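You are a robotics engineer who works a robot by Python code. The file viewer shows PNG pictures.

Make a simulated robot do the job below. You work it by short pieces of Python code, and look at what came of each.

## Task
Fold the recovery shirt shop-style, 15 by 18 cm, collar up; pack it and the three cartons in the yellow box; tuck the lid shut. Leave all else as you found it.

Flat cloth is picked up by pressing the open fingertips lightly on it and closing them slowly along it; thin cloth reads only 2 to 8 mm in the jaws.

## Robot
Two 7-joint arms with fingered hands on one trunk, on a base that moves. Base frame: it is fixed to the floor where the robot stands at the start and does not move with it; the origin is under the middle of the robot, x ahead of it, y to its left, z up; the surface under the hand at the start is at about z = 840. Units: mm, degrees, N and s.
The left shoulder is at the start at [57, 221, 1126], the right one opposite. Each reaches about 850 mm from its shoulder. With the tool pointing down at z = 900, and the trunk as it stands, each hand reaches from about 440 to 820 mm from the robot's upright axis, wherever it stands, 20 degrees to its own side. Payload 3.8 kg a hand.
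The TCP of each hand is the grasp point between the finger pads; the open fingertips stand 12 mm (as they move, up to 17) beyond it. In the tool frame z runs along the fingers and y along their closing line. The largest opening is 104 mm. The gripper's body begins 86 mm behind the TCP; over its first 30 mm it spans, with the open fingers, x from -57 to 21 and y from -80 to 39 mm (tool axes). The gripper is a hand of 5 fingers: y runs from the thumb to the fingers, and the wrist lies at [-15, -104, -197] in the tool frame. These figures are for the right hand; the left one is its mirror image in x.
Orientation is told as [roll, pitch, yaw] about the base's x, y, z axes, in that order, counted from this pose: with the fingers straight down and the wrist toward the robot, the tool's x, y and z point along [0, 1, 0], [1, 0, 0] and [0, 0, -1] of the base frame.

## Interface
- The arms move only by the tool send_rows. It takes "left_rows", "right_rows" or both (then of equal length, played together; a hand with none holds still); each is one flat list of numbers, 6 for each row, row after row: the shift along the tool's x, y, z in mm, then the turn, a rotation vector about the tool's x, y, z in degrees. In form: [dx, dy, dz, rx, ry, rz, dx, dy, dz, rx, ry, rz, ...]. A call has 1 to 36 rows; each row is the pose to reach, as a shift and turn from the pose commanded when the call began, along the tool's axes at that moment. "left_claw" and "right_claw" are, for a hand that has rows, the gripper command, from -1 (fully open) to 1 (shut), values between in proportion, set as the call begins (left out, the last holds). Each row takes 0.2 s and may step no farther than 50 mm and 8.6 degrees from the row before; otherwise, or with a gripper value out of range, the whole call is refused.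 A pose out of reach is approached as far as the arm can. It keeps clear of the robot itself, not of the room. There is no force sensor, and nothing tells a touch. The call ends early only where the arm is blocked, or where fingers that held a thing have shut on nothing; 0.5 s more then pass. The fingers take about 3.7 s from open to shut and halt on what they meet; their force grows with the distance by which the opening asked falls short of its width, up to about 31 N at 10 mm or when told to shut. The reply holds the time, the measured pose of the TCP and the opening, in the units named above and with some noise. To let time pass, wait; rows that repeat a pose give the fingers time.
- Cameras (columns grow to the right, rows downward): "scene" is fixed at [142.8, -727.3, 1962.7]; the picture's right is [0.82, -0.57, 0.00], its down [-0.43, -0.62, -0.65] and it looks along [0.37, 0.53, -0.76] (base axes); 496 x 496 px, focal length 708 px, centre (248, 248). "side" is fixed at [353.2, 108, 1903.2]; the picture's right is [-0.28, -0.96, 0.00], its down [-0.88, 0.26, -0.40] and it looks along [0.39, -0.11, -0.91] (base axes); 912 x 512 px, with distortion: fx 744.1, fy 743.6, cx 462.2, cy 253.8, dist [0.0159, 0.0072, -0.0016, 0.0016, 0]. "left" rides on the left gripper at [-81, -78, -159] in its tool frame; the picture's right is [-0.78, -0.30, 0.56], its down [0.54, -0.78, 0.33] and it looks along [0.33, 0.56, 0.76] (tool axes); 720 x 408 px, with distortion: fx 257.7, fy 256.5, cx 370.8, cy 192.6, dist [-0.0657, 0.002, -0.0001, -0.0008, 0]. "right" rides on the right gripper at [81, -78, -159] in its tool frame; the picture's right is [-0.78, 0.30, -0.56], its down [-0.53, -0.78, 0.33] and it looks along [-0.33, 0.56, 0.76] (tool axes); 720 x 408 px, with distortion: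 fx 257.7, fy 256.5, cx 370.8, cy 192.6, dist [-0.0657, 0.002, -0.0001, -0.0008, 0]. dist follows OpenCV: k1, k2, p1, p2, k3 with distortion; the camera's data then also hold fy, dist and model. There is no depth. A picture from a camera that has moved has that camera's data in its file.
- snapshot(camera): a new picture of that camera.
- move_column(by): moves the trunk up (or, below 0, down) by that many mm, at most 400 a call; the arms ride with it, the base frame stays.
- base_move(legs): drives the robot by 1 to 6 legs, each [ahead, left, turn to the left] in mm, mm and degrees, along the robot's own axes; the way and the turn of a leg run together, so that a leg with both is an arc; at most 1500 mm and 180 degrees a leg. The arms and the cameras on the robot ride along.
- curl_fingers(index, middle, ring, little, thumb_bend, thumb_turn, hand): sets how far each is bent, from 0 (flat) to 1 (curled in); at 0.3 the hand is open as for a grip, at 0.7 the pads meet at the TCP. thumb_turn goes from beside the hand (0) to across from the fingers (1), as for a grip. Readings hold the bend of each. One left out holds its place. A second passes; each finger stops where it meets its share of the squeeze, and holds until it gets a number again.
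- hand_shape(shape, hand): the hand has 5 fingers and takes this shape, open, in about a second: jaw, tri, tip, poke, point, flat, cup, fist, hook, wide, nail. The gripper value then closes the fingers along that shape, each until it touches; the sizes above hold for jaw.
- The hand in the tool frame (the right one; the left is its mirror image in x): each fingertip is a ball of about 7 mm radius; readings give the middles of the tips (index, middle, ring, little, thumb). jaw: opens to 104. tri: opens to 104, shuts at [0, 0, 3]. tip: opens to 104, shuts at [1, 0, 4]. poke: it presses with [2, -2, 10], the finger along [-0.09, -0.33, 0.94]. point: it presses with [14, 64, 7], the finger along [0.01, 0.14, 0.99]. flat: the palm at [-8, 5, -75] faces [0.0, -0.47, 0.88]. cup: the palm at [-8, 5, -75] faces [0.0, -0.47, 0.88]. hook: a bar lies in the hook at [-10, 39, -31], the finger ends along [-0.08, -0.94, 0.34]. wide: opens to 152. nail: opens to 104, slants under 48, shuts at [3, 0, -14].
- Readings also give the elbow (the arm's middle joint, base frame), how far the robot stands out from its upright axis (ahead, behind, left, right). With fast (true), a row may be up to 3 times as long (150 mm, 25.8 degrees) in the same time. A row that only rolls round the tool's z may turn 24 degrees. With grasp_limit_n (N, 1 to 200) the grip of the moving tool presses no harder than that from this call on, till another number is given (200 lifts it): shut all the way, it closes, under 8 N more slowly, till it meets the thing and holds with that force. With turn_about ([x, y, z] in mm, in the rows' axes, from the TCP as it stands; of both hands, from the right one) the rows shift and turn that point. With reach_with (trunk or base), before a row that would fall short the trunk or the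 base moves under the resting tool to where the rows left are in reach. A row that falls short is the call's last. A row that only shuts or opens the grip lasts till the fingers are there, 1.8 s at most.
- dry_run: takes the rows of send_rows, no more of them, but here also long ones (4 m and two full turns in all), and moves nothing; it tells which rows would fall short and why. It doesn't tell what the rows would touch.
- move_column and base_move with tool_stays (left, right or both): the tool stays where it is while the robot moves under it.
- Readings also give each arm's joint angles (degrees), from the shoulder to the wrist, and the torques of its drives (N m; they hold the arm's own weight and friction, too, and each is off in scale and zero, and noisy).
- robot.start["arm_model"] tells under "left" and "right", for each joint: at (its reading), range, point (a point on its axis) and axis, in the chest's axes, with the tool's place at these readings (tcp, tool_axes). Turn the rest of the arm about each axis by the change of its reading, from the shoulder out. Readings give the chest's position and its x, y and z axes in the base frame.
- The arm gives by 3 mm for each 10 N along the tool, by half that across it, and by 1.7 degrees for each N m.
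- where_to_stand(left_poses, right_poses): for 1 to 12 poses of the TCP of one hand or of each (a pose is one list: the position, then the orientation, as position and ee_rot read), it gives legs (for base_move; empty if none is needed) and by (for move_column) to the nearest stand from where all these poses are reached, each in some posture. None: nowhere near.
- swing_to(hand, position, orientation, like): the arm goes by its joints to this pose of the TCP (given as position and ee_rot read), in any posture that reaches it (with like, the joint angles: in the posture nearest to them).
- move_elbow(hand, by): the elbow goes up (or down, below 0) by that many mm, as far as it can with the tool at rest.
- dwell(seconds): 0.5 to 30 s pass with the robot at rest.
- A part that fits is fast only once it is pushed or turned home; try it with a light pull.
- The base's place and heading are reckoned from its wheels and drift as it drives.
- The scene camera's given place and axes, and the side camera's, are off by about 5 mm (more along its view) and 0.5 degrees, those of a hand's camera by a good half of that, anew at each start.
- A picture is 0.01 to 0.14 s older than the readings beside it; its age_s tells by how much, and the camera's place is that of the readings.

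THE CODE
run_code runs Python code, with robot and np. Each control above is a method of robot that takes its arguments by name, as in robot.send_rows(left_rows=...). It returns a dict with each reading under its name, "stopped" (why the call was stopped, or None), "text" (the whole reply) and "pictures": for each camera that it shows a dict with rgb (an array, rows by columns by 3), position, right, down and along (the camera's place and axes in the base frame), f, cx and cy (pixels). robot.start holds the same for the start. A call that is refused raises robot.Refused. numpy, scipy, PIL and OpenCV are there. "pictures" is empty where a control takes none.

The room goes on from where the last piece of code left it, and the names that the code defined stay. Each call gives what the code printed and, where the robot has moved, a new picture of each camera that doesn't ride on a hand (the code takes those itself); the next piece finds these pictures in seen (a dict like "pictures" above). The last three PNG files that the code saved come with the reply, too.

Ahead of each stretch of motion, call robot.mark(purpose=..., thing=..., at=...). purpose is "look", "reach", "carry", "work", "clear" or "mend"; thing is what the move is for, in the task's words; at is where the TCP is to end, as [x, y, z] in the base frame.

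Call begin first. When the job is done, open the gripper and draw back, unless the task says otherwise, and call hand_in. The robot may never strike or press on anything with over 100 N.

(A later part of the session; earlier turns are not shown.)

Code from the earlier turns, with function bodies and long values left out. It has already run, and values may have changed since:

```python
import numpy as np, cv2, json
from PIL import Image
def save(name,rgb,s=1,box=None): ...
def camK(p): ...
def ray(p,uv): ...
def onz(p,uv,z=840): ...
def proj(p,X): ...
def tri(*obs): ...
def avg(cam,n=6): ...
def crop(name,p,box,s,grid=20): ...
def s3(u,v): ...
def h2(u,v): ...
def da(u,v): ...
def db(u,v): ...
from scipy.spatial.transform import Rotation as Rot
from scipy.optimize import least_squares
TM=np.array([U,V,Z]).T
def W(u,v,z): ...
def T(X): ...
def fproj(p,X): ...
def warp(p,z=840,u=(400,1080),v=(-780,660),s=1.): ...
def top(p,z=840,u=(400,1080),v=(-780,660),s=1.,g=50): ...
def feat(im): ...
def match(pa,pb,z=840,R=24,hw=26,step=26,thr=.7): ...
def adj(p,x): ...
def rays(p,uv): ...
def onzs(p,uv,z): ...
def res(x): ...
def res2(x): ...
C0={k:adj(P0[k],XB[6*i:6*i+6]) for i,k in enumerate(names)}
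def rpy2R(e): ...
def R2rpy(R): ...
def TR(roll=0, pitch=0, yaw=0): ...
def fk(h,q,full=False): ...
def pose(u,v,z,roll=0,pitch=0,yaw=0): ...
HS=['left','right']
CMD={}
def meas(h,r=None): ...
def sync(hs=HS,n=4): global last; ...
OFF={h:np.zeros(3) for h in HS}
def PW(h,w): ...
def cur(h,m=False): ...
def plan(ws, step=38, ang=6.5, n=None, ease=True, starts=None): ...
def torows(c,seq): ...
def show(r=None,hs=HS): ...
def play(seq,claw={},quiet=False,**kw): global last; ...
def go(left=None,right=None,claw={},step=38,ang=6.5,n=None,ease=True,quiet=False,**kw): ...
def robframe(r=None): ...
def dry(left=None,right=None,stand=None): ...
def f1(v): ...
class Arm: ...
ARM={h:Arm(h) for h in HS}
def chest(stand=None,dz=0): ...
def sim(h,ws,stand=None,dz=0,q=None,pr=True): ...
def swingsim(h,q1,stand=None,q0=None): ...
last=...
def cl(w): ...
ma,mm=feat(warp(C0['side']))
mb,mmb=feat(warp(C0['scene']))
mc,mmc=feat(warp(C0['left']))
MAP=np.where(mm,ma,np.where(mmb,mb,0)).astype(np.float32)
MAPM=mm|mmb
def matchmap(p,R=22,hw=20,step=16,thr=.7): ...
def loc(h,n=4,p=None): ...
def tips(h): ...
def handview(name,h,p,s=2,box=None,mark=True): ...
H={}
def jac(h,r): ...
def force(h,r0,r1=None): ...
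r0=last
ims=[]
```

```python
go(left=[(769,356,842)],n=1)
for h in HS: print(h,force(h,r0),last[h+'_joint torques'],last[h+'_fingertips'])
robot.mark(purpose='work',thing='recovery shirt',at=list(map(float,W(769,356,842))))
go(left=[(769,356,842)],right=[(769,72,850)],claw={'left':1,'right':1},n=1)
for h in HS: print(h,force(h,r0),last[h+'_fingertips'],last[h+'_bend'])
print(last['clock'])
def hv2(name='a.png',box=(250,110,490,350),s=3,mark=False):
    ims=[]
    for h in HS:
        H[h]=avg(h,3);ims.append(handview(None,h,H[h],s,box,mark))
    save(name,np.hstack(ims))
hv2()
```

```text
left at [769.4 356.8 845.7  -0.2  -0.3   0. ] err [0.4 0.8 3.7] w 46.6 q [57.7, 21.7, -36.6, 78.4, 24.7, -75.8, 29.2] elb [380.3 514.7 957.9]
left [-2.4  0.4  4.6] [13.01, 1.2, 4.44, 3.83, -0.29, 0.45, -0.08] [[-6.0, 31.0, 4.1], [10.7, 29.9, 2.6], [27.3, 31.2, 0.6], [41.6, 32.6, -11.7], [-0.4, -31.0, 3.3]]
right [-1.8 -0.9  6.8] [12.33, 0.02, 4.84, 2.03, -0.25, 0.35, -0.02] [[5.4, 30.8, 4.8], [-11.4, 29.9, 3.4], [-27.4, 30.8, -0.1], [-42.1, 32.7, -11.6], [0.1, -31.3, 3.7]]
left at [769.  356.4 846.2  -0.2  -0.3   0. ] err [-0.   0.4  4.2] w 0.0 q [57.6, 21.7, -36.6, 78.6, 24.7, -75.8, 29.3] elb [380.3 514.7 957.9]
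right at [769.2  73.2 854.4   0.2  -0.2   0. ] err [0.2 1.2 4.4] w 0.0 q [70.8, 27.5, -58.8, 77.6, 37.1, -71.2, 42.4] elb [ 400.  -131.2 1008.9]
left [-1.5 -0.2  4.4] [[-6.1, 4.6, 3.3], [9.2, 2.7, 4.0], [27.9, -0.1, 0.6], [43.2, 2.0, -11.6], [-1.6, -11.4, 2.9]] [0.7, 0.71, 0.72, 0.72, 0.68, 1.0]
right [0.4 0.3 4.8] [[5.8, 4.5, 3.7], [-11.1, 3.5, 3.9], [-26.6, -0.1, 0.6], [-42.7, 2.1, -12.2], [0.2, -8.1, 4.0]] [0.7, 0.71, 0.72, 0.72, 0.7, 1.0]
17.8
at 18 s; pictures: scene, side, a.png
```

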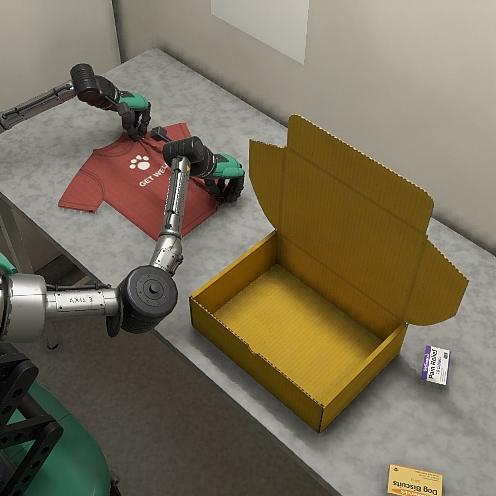

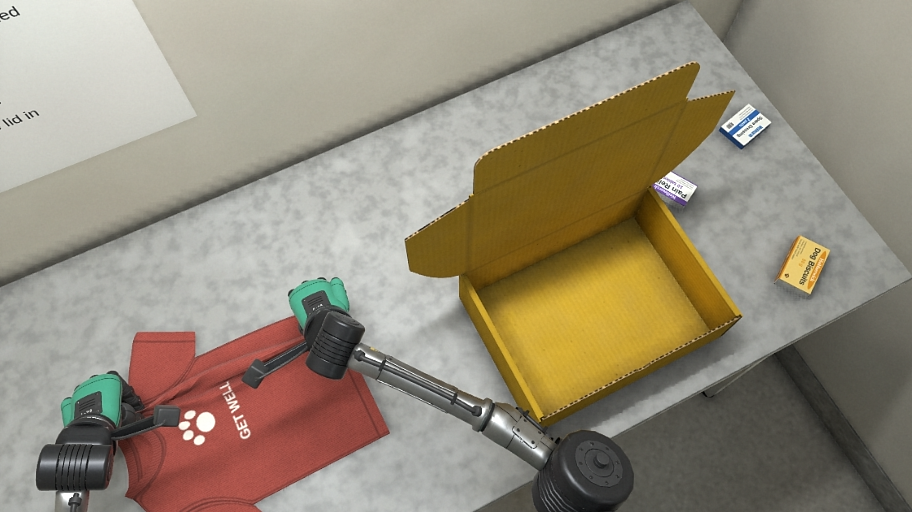

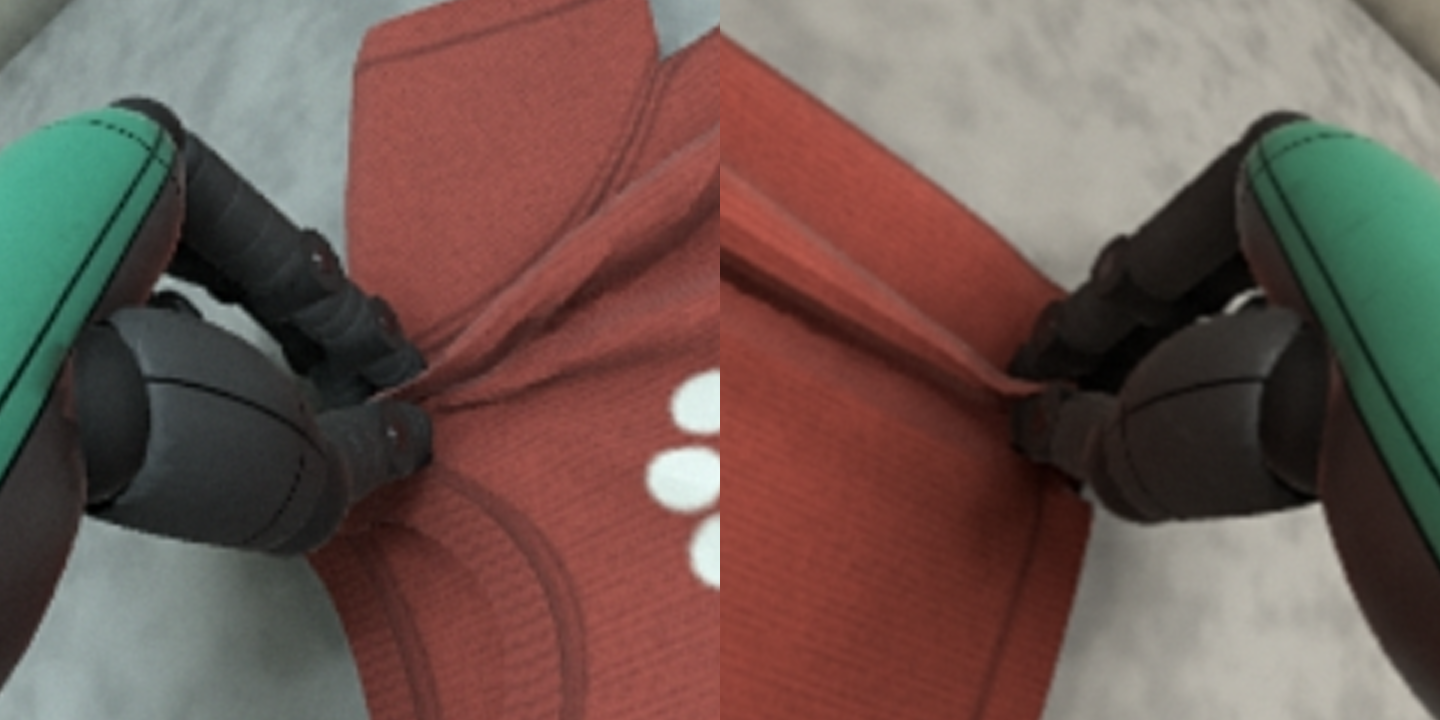

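```python
OFF['left'][2]=-6;OFF['right'][2]=2
robot.mark(purpose='work',thing='recovery shirt',at=list(map(float,W(800,356,960))))
go(left=[(771,356,880),(800,356,960,0,-8)],right=[(771,72,880),(800,72,960,0,-8)],step=25)
def hv(name='a.png',s=1):
    ims=[]
    for h in HS:
        H[h]=avg(h,3);ims.append(handview(None,h,H[h],s,None,False))
    save(name,np.vstack(ims) if s>1 else np.hstack(ims))
def fixed(c,n=4):
    p=avg(c,n);q=dict(C0[c]);q['rgb']=p['rgb'];return q
hv('a.png',2)
Sx=fixed('scene');crop('b.png',Sx,(40,40,280,270),5,0)
```

```text
left at [799.3 356.7 960.4   0.1  -8.2   0. ] err [-0.7  0.7  0.4] w 0.0 q [66.4, 20.6, -34.2, 79.7, 23.7, -79.1, 27.8] elb [404.5 510.4 994. ]
right at [799.8  72.  960.    0.1  -8.4   0. ] err [-0.2  0.   0. ] w 0.0 q [79.2, 27.0, -56.0, 78.4, 36.8, -74.0, 40.9] elb [ 414.5 -130.1 1047.1]
at 21 s; pictures: scene, side, a.png, b.png
```

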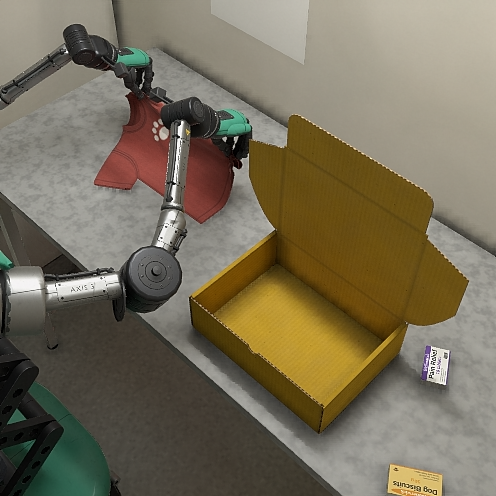

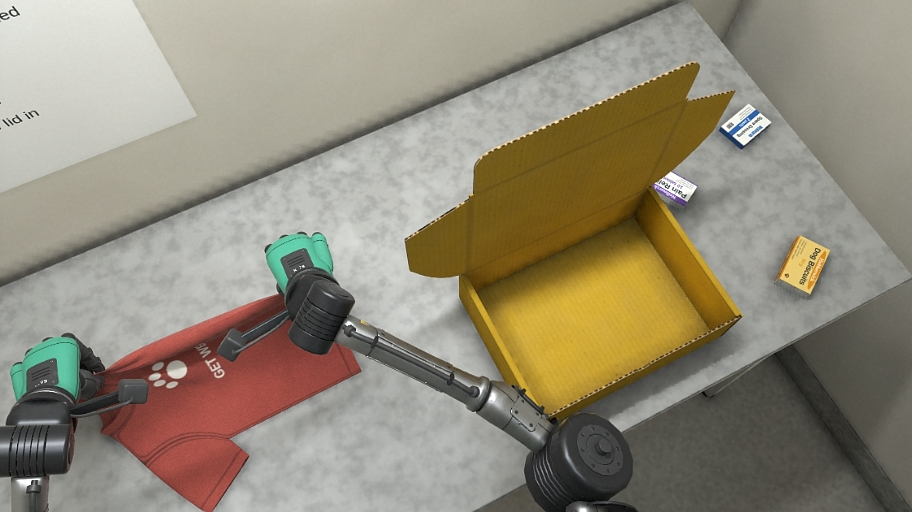

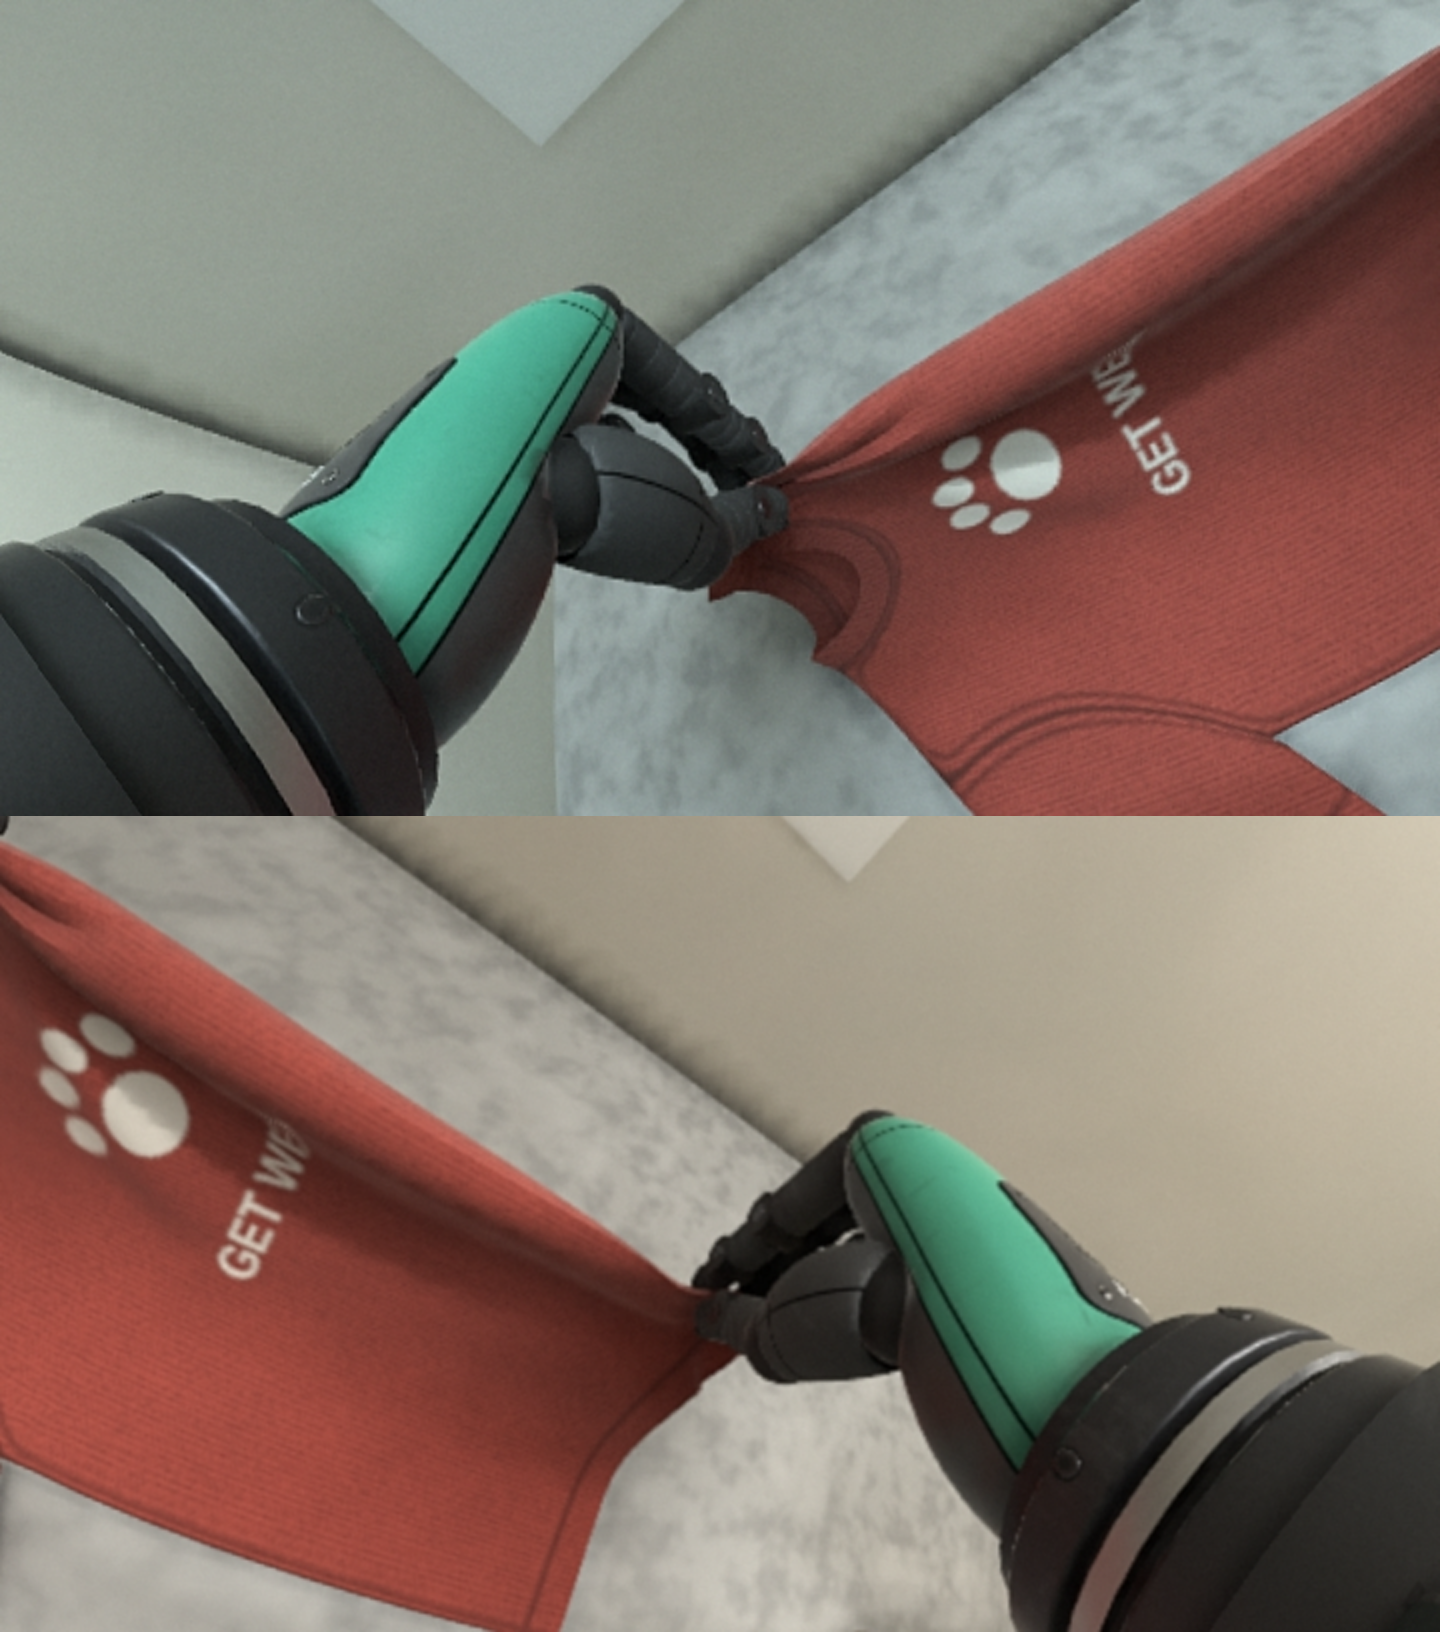

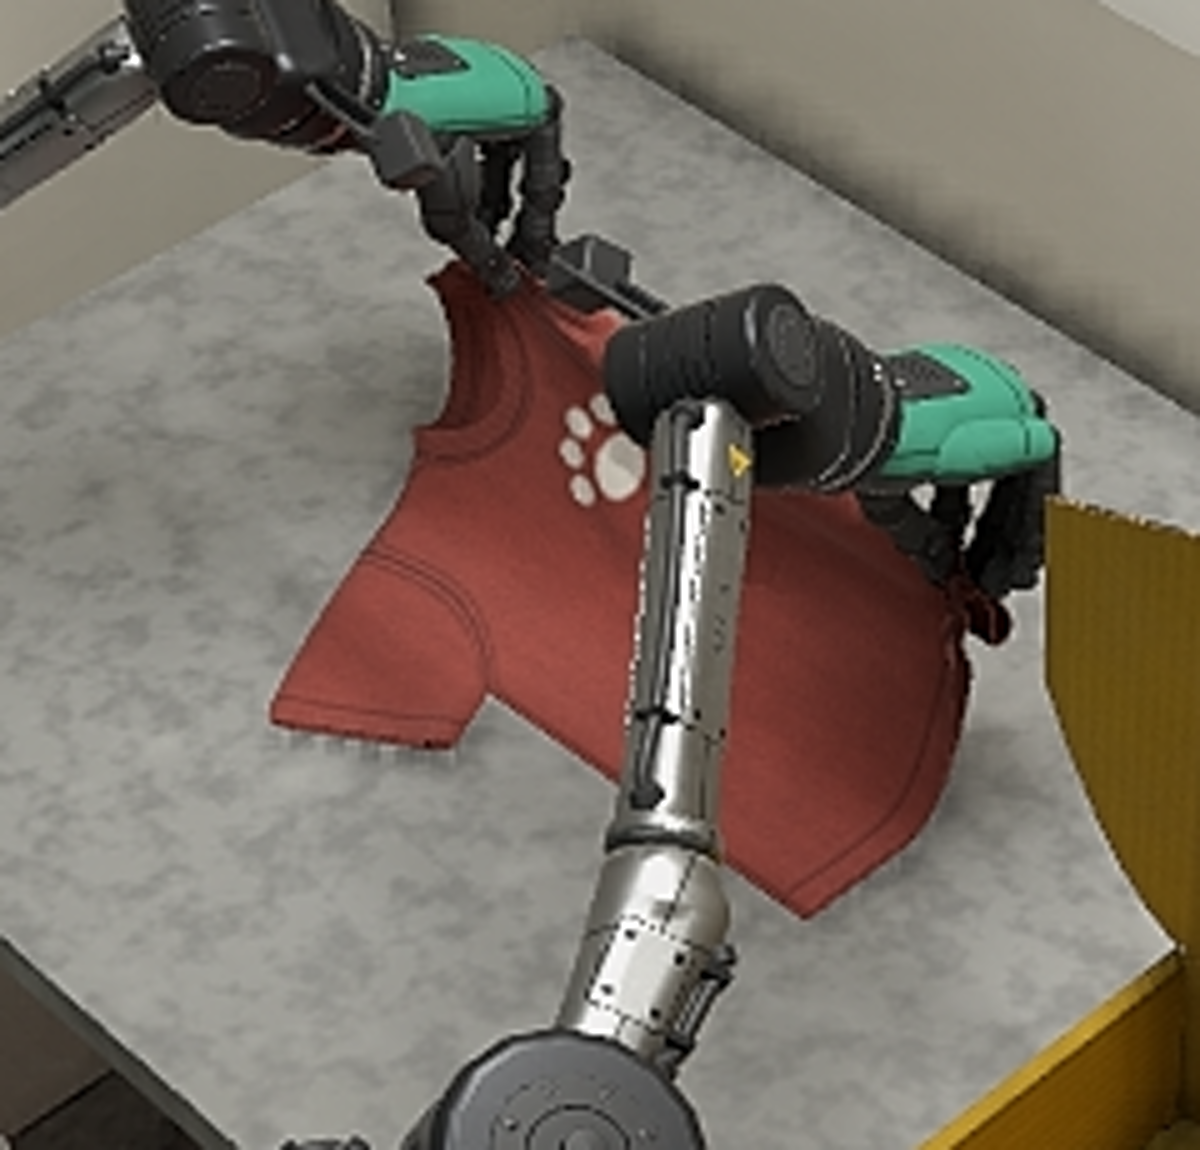

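```python
robot.mark(purpose='work',thing='recovery shirt',at=list(map(float,W(885,357,1140))))
go(left=[(885,357,1140,0,-25)],right=[(885,71,1140,0,-25)],step=28)
hv('a.png',2)
Sx=fixed('scene');crop('b.png',Sx,(40,0,280,230),5,0)
```

```text
left at [ 884.3  357.4 1140.5   -0.1  -24.9    0.2] err [-0.7  0.4  0.5] w 0.0 q [88.8, 12.7, -33.3, 58.0, 21.2, -67.9, 21.8] elb [ 445.5  471.3 1096. ]
right at [ 884.4   71.4 1139.7    0.   -25.3    0.3] err [-0.6  0.4 -0.3] w 0.0 q [97.2, 16.3, -52.8, 56.2, 33.8, -64.0, 31.7] elb [ 441.9  -79.1 1132. ]
at 24 s; pictures: scene, side, a.png, b.png
```

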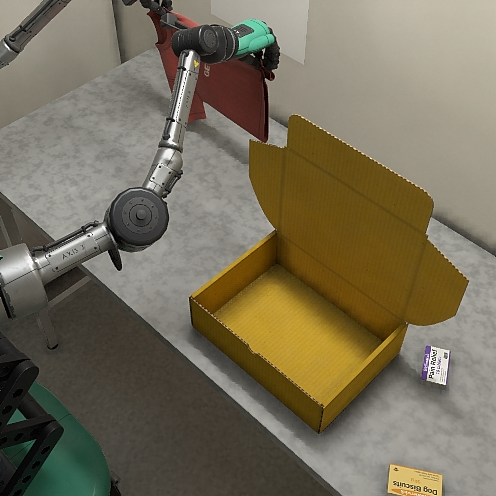

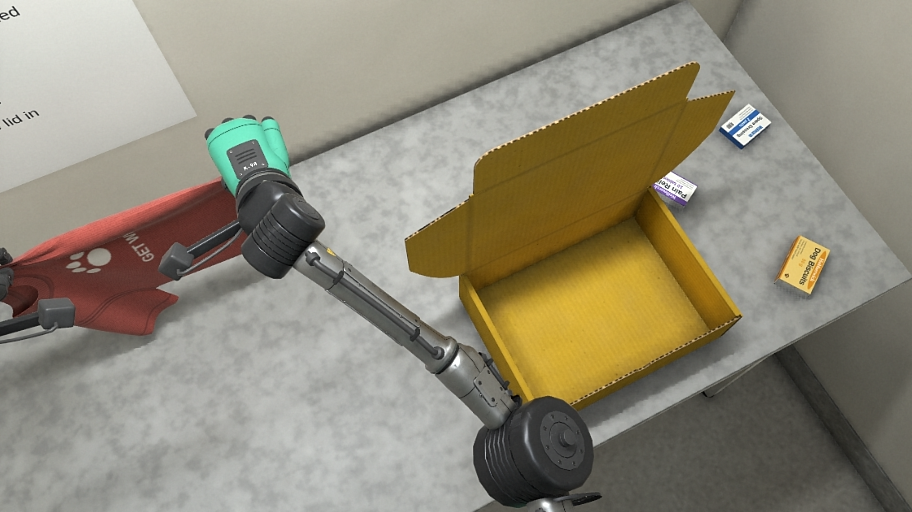

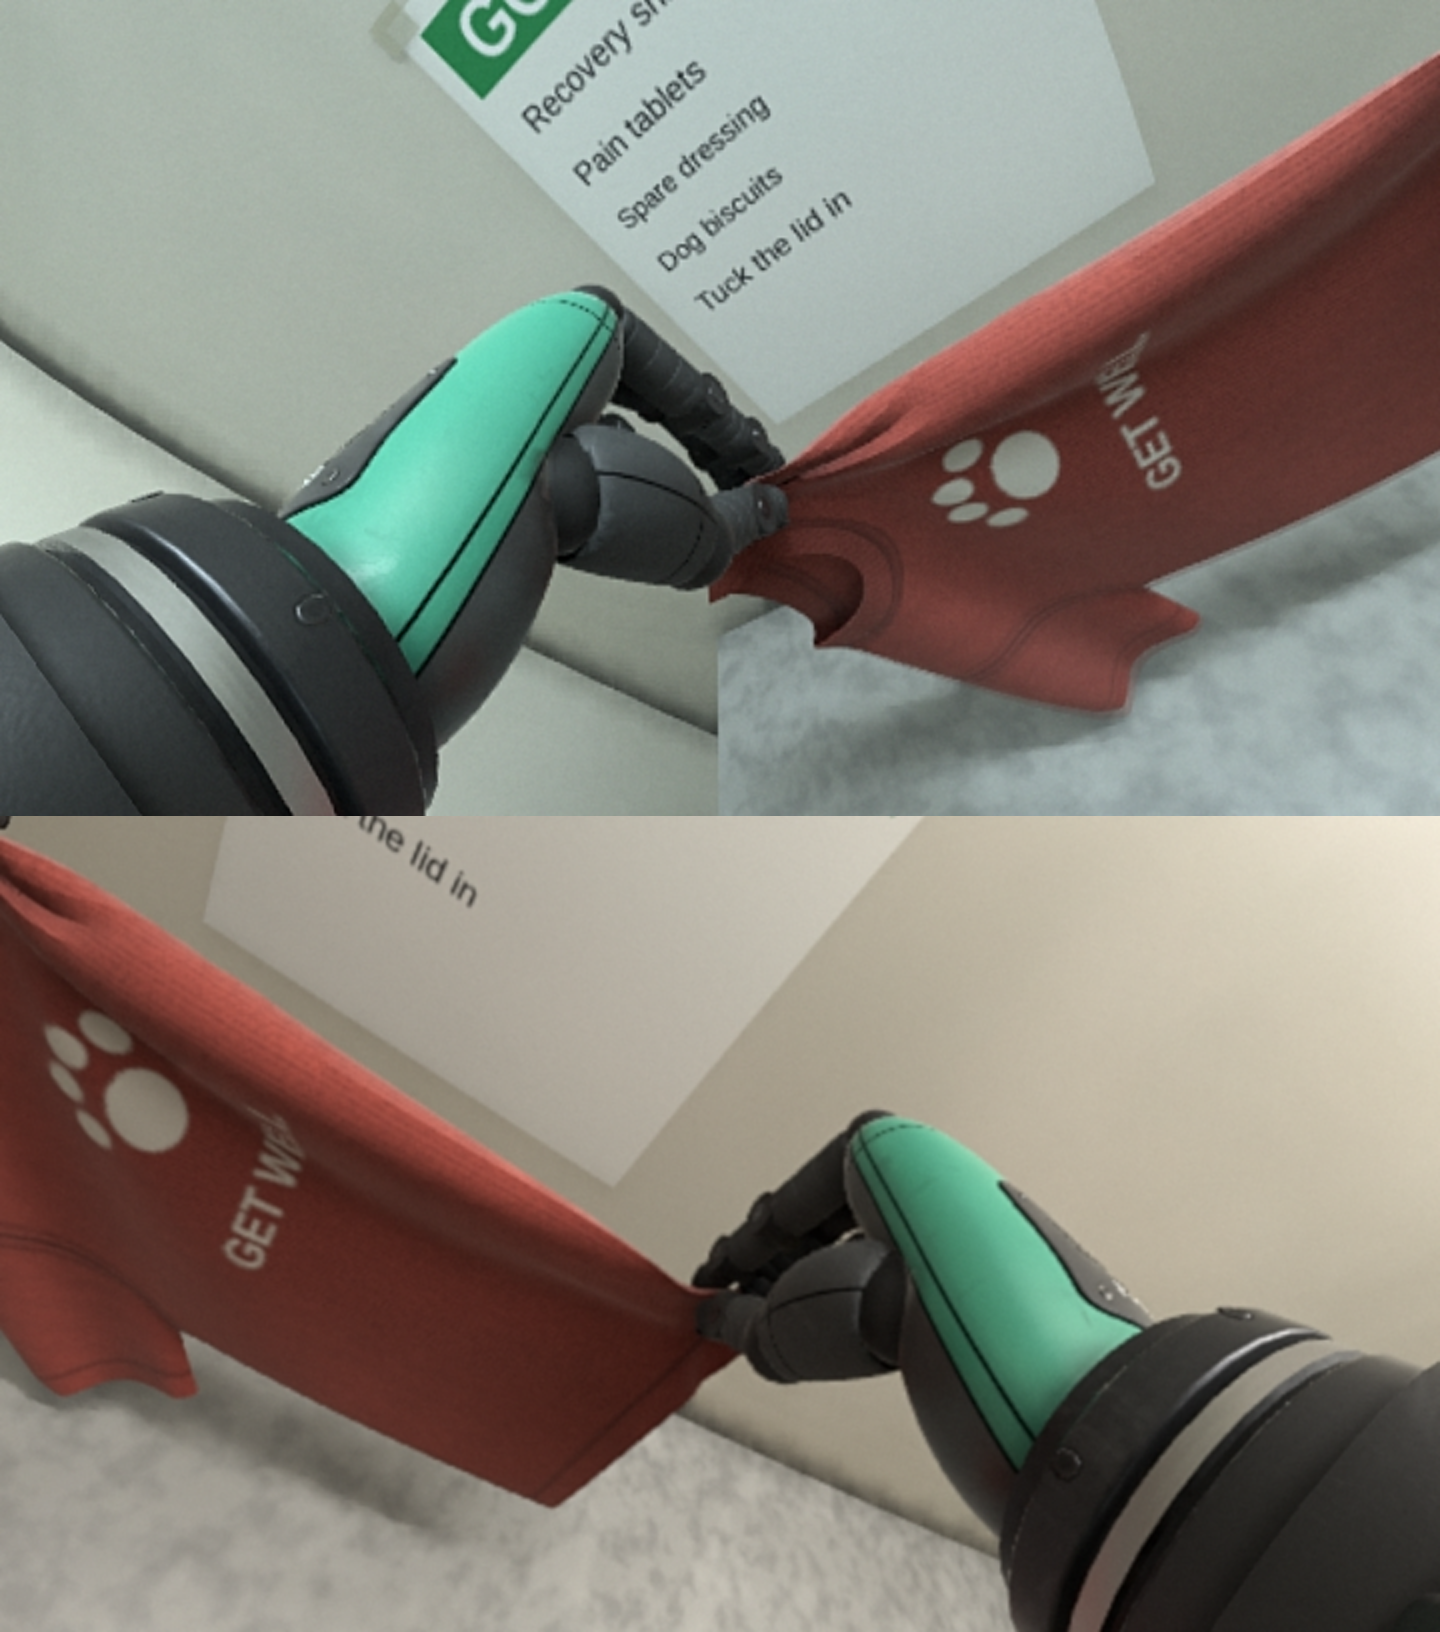

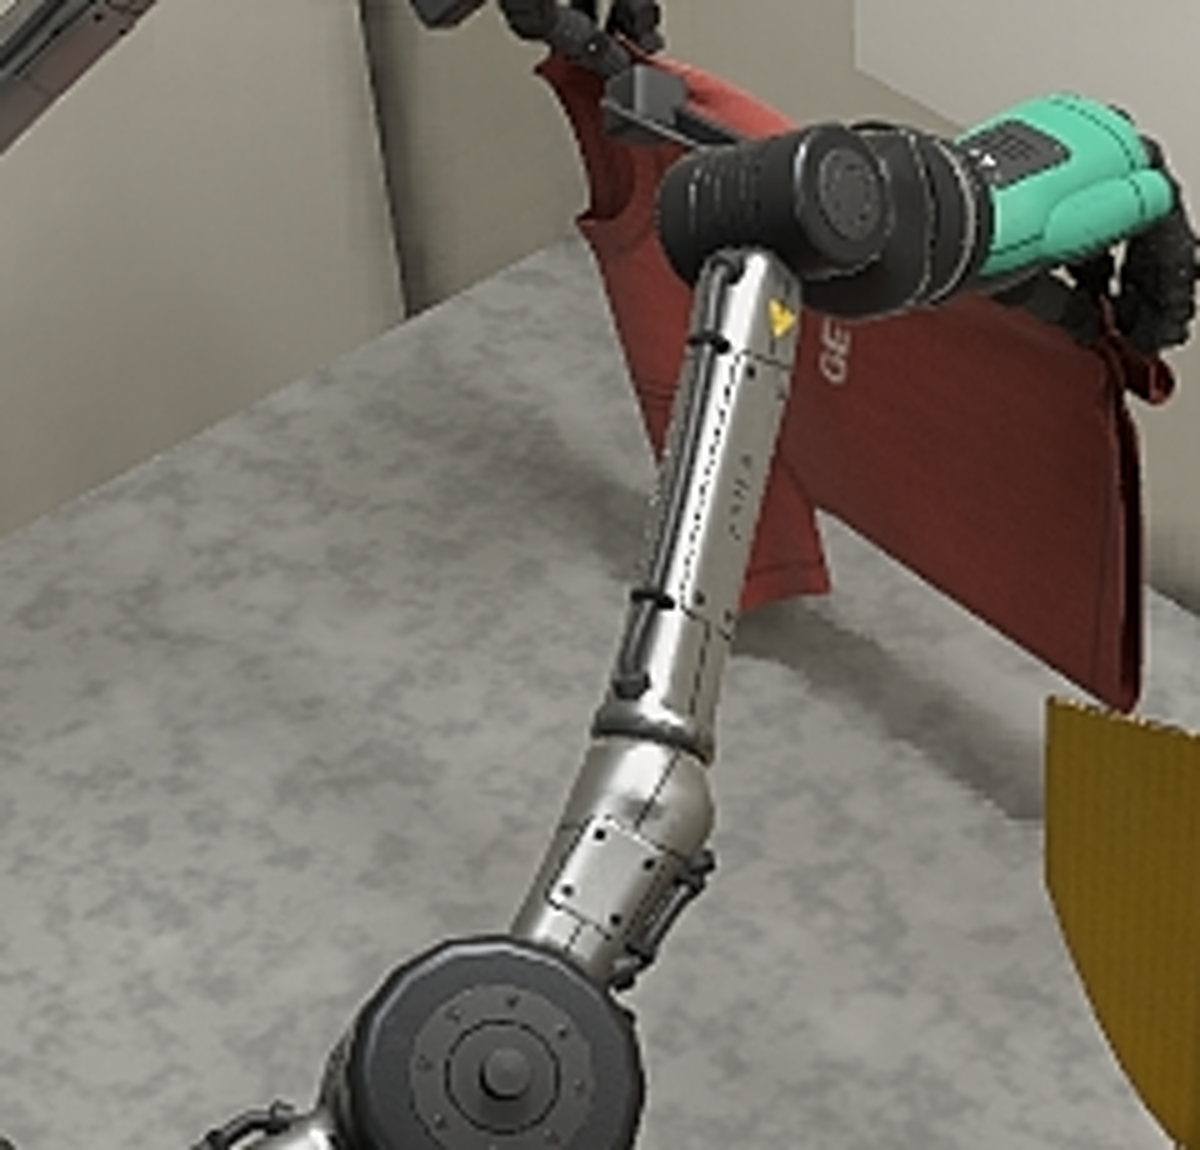

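```python
Dx=fixed('side',6);Sx=fixed('scene',6)
def addmap(p):
    global MAP,MAPM
    a,m=feat(warp(p));new=m&~MAPM
    MAP=np.where(new,a,MAP).astype(np.float32);MAPM=MAPM|m
addmap(Dx)
Lq=adj(H['left'],np.r_[W(-1,0,4),W(-.55,.15,-.25)]);Rq=adj(H['right'],np.r_[W(-.5,-1.5,2),W(-.4,-.2,-.1)])
for n_,o in [('tip',[(Dx,(151,334.5)),(Lq,h2(1120,710)),(Rq,h2(65,578))]),('low corner',[(Dx,(178,298)),(Lq,h2(1198,626)),(Rq,h2(196,578)),(Sx,(40+830/5,592/5))]),('hem',[(Rq,h2(553,690)),(Sx,(40+1130/5,712/5))])]:
    X,e=tri(*o);print(n_,T(X),e)
def lay(v): return [(835,v,1105,0,-25),(760,v,1030,0,-26),(680,v,945,0,-28),(605,v,866,0,-30)]
print(dry(lay(357),lay(71)));sim('left',lay(357));sim('right',lay(71))
```

```text
tip [867.3 297.9 853.9] [1.1, 1.7, 2.7]
low corner [879.  236.4 902.9] [1.0, 4.6, 2.4, 2.7]
hem [881.4  45.5 947.1] [0.5, 0.5]
every row is in reach
left fingertips at the last pose, as now bent (base frame): [[539.0, 458.0, 859.0], [535.0, 471.0, 858.0], [527.0, 489.0, 859.0], [519.0, 504.0, 872.0], [525.0, 460.0, 853.0]]
right fingertips at the last pose, as now bent (base frame): [[587.0, 189.0, 865.0], [589.0, 171.0, 865.0], [588.0, 154.0, 866.0], [586.0, 139.0, 878.0], [578.0, 180.0, 860.0]]
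[ 835  357 1105    0  -25] e0 m41(j6) [ 78  21 -36  79  22 -74  29] elb [ 426  513 1047] wr [ 659  373 1234]
[ 760  357 1030    0  -26] e0 m39(j6) [ 62  33 -37 104  19 -76  40] elb [374 566 987] wr [ 581  373 1156]
[680 357 945   0 -28] e0 m21(j4) [ 40  41 -35 123   7 -72  49] elb [296 602 937] wr [ 497  373 1064]
[605 357 866   0 -30] e0 m11(j4) [ 15  44 -32 133 -12 -64  57] elb [204 614 907] wr [418 373 979]
[ 835   71 1105    0  -25] e0 m43(j6) [ 86  23 -47  78  28 -72  37] elb [ 429 -114 1078] wr [ 657   58 1242]
[ 760   71 1030    0  -26] e0 m39(j6) [ 69  33 -45 103  20 -76  46] elb [ 386 -160 1012] wr [ 580   58 1163]
[680  71 945   0 -28] e0 m22(j4) [ 47  40 -43 122   6 -75  54] elb [ 316 -190  950] wr [ 495   58 1072]
[605  71 866   0 -30] e0 m11(j4) [ 22  42 -39 133 -14 -69  58] elb [ 226 -198  904] wr [416  58 987]
at 24 s; pictures: scene, side
```

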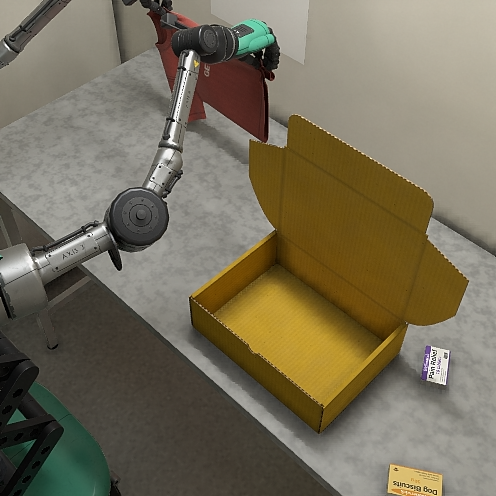

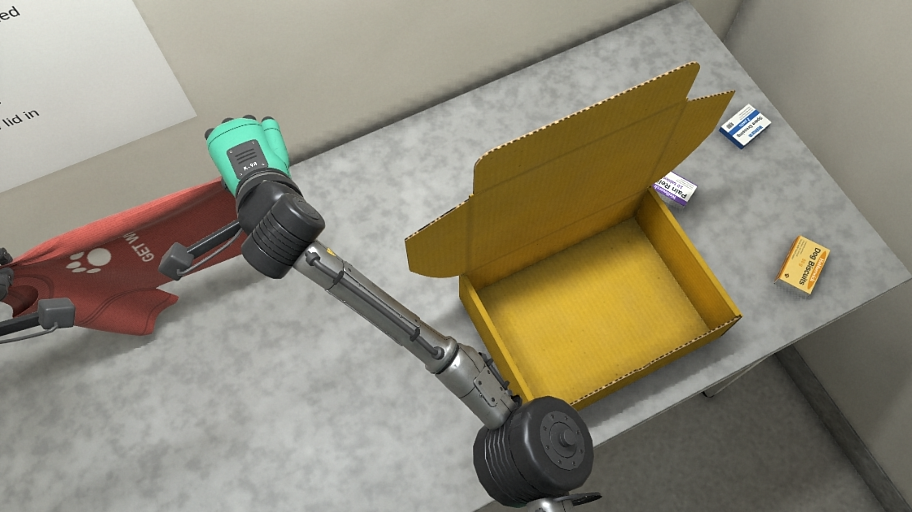

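```python
robot.mark(purpose='work',thing='recovery shirt',at=list(map(float,W(775,357,1070))))
def lay(v): return [(865,v,1125,0,-25),(822,v,1108,0,-25),(775,v,1065,0,-25)]
go(left=lay(357),right=lay(71),step=22)
hv('a.png',2)
```

```text
left at [ 774.5  357.2 1065.2   -0.   -25.     0.1] err [-0.5  0.2  0.2] w 0.0 q [65.5, 26.9, -32.4, 99.1, 19.0, -79.5, 33.8] elb [394.  540.9 997.2]
right at [ 774.5   71.4 1063.8    0.   -25.3    0.2] err [-0.5  0.4 -1.2] w 0.0 q [80.5, 35.0, -53.5, 97.9, 28.6, -75.1, 48.8] elb [ 399.3 -166.9 1060. ]
at 27 s; pictures: scene, side, a.png
```

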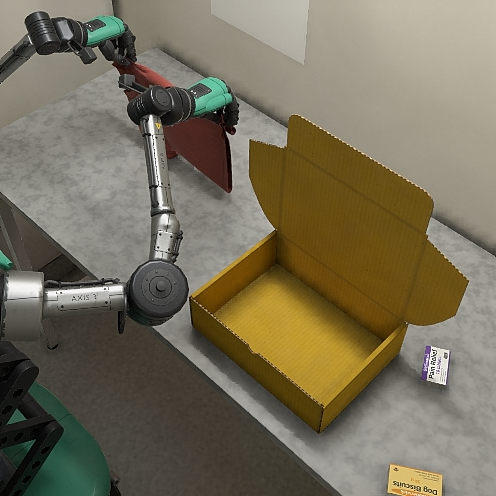

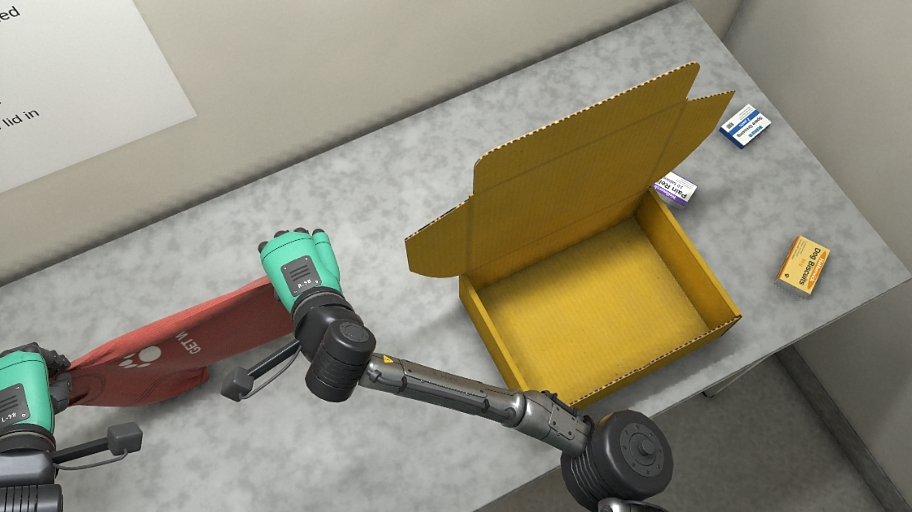

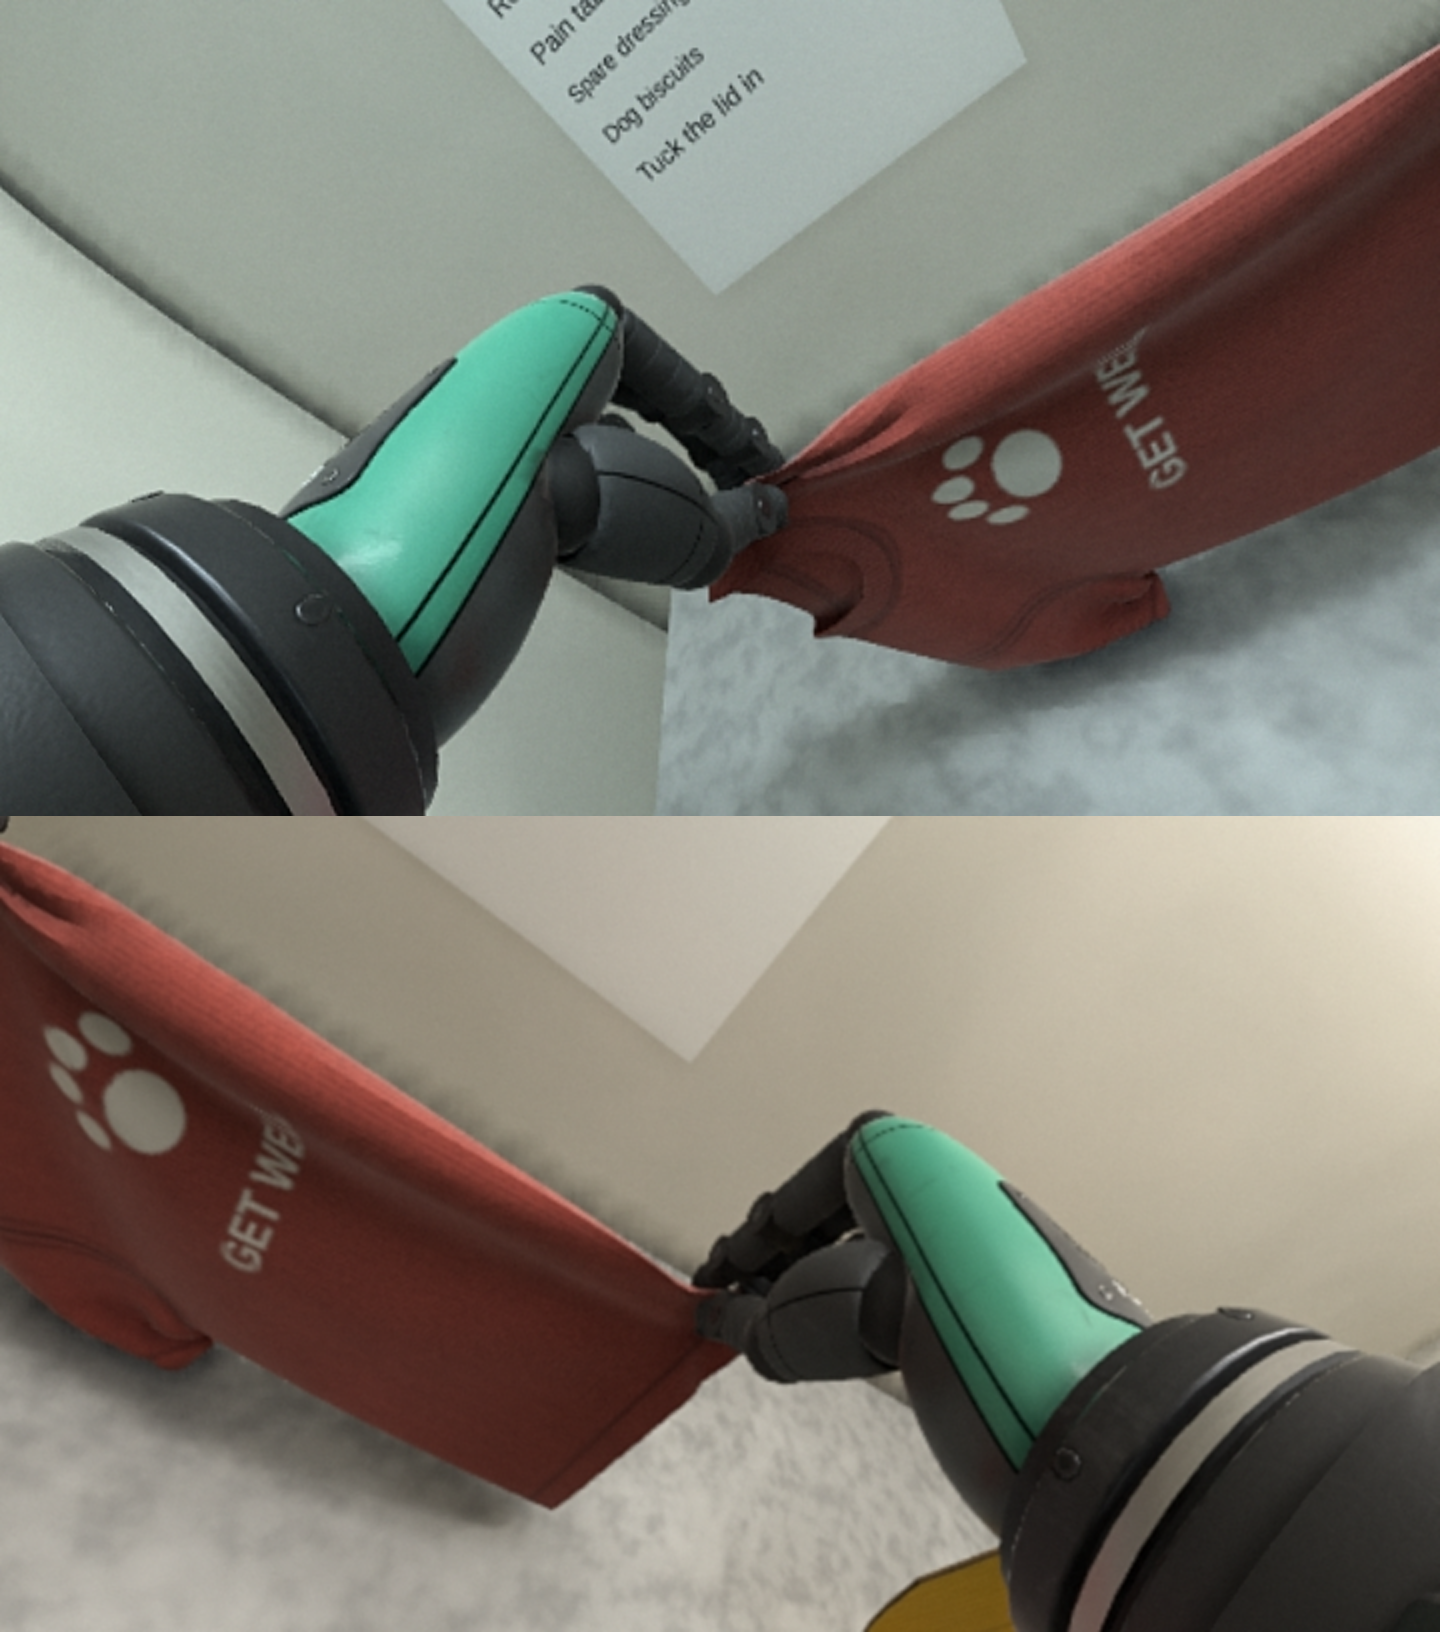

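```python
def lay(v): return [(752,v,1033,0,-25),(715,v,1003,0,-25),(640,v,925,0,-26),(580,v,868,0,-28)]
print(dry(lay(357)+[(565,357,860,0,-28)],lay(71)+[(565,71,860,0,-28)]))
robot.mark(purpose='work',thing='recovery shirt',at=list(map(float,W(580,357,868))))
go(left=lay(357),right=lay(71),step=24)
hv('a.png',2)
Dx=fixed('side');Sx=fixed('scene')
save('b.png',np.hstack([top(Dx,843,(480,920),(0,450),1.6),top(Sx,843,(480,920),(0,450),1.6)]))
```

```text
every row is in reach
left fingertips at the last pose, as now bent (base frame): [[500.0, 451.0, 852.0], [495.0, 464.0, 852.0], [488.0, 482.0, 853.0], [480.0, 497.0, 866.0], [485.0, 453.0, 847.0]]
right fingertips at the last pose, as now bent (base frame): [[547.0, 181.0, 858.0], [549.0, 163.0, 859.0], [548.0, 147.0, 860.0], [547.0, 131.0, 872.0], [539.0, 173.0, 854.0]]
left at [579.1 356.9 868.4   0.  -27.6  -0.2] err [-0.9 -0.1  0.4] w 0.0 q [14.8, 48.3, -33.7, 137.9, -9.9, -68.3, 59.6] elb [202.  630.9 922. ]
right at [579.8  70.8 866.6  -0.  -28.    0.1] err [-0.2 -0.2 -1.4] w 0.0 q [46.7, 57.0, -66.2, 137.1, -7.5, -75.9, 78.9] elb [ 273.6 -248.5  987.9]
at 30 s; pictures: scene, side, a.png, b.png
```

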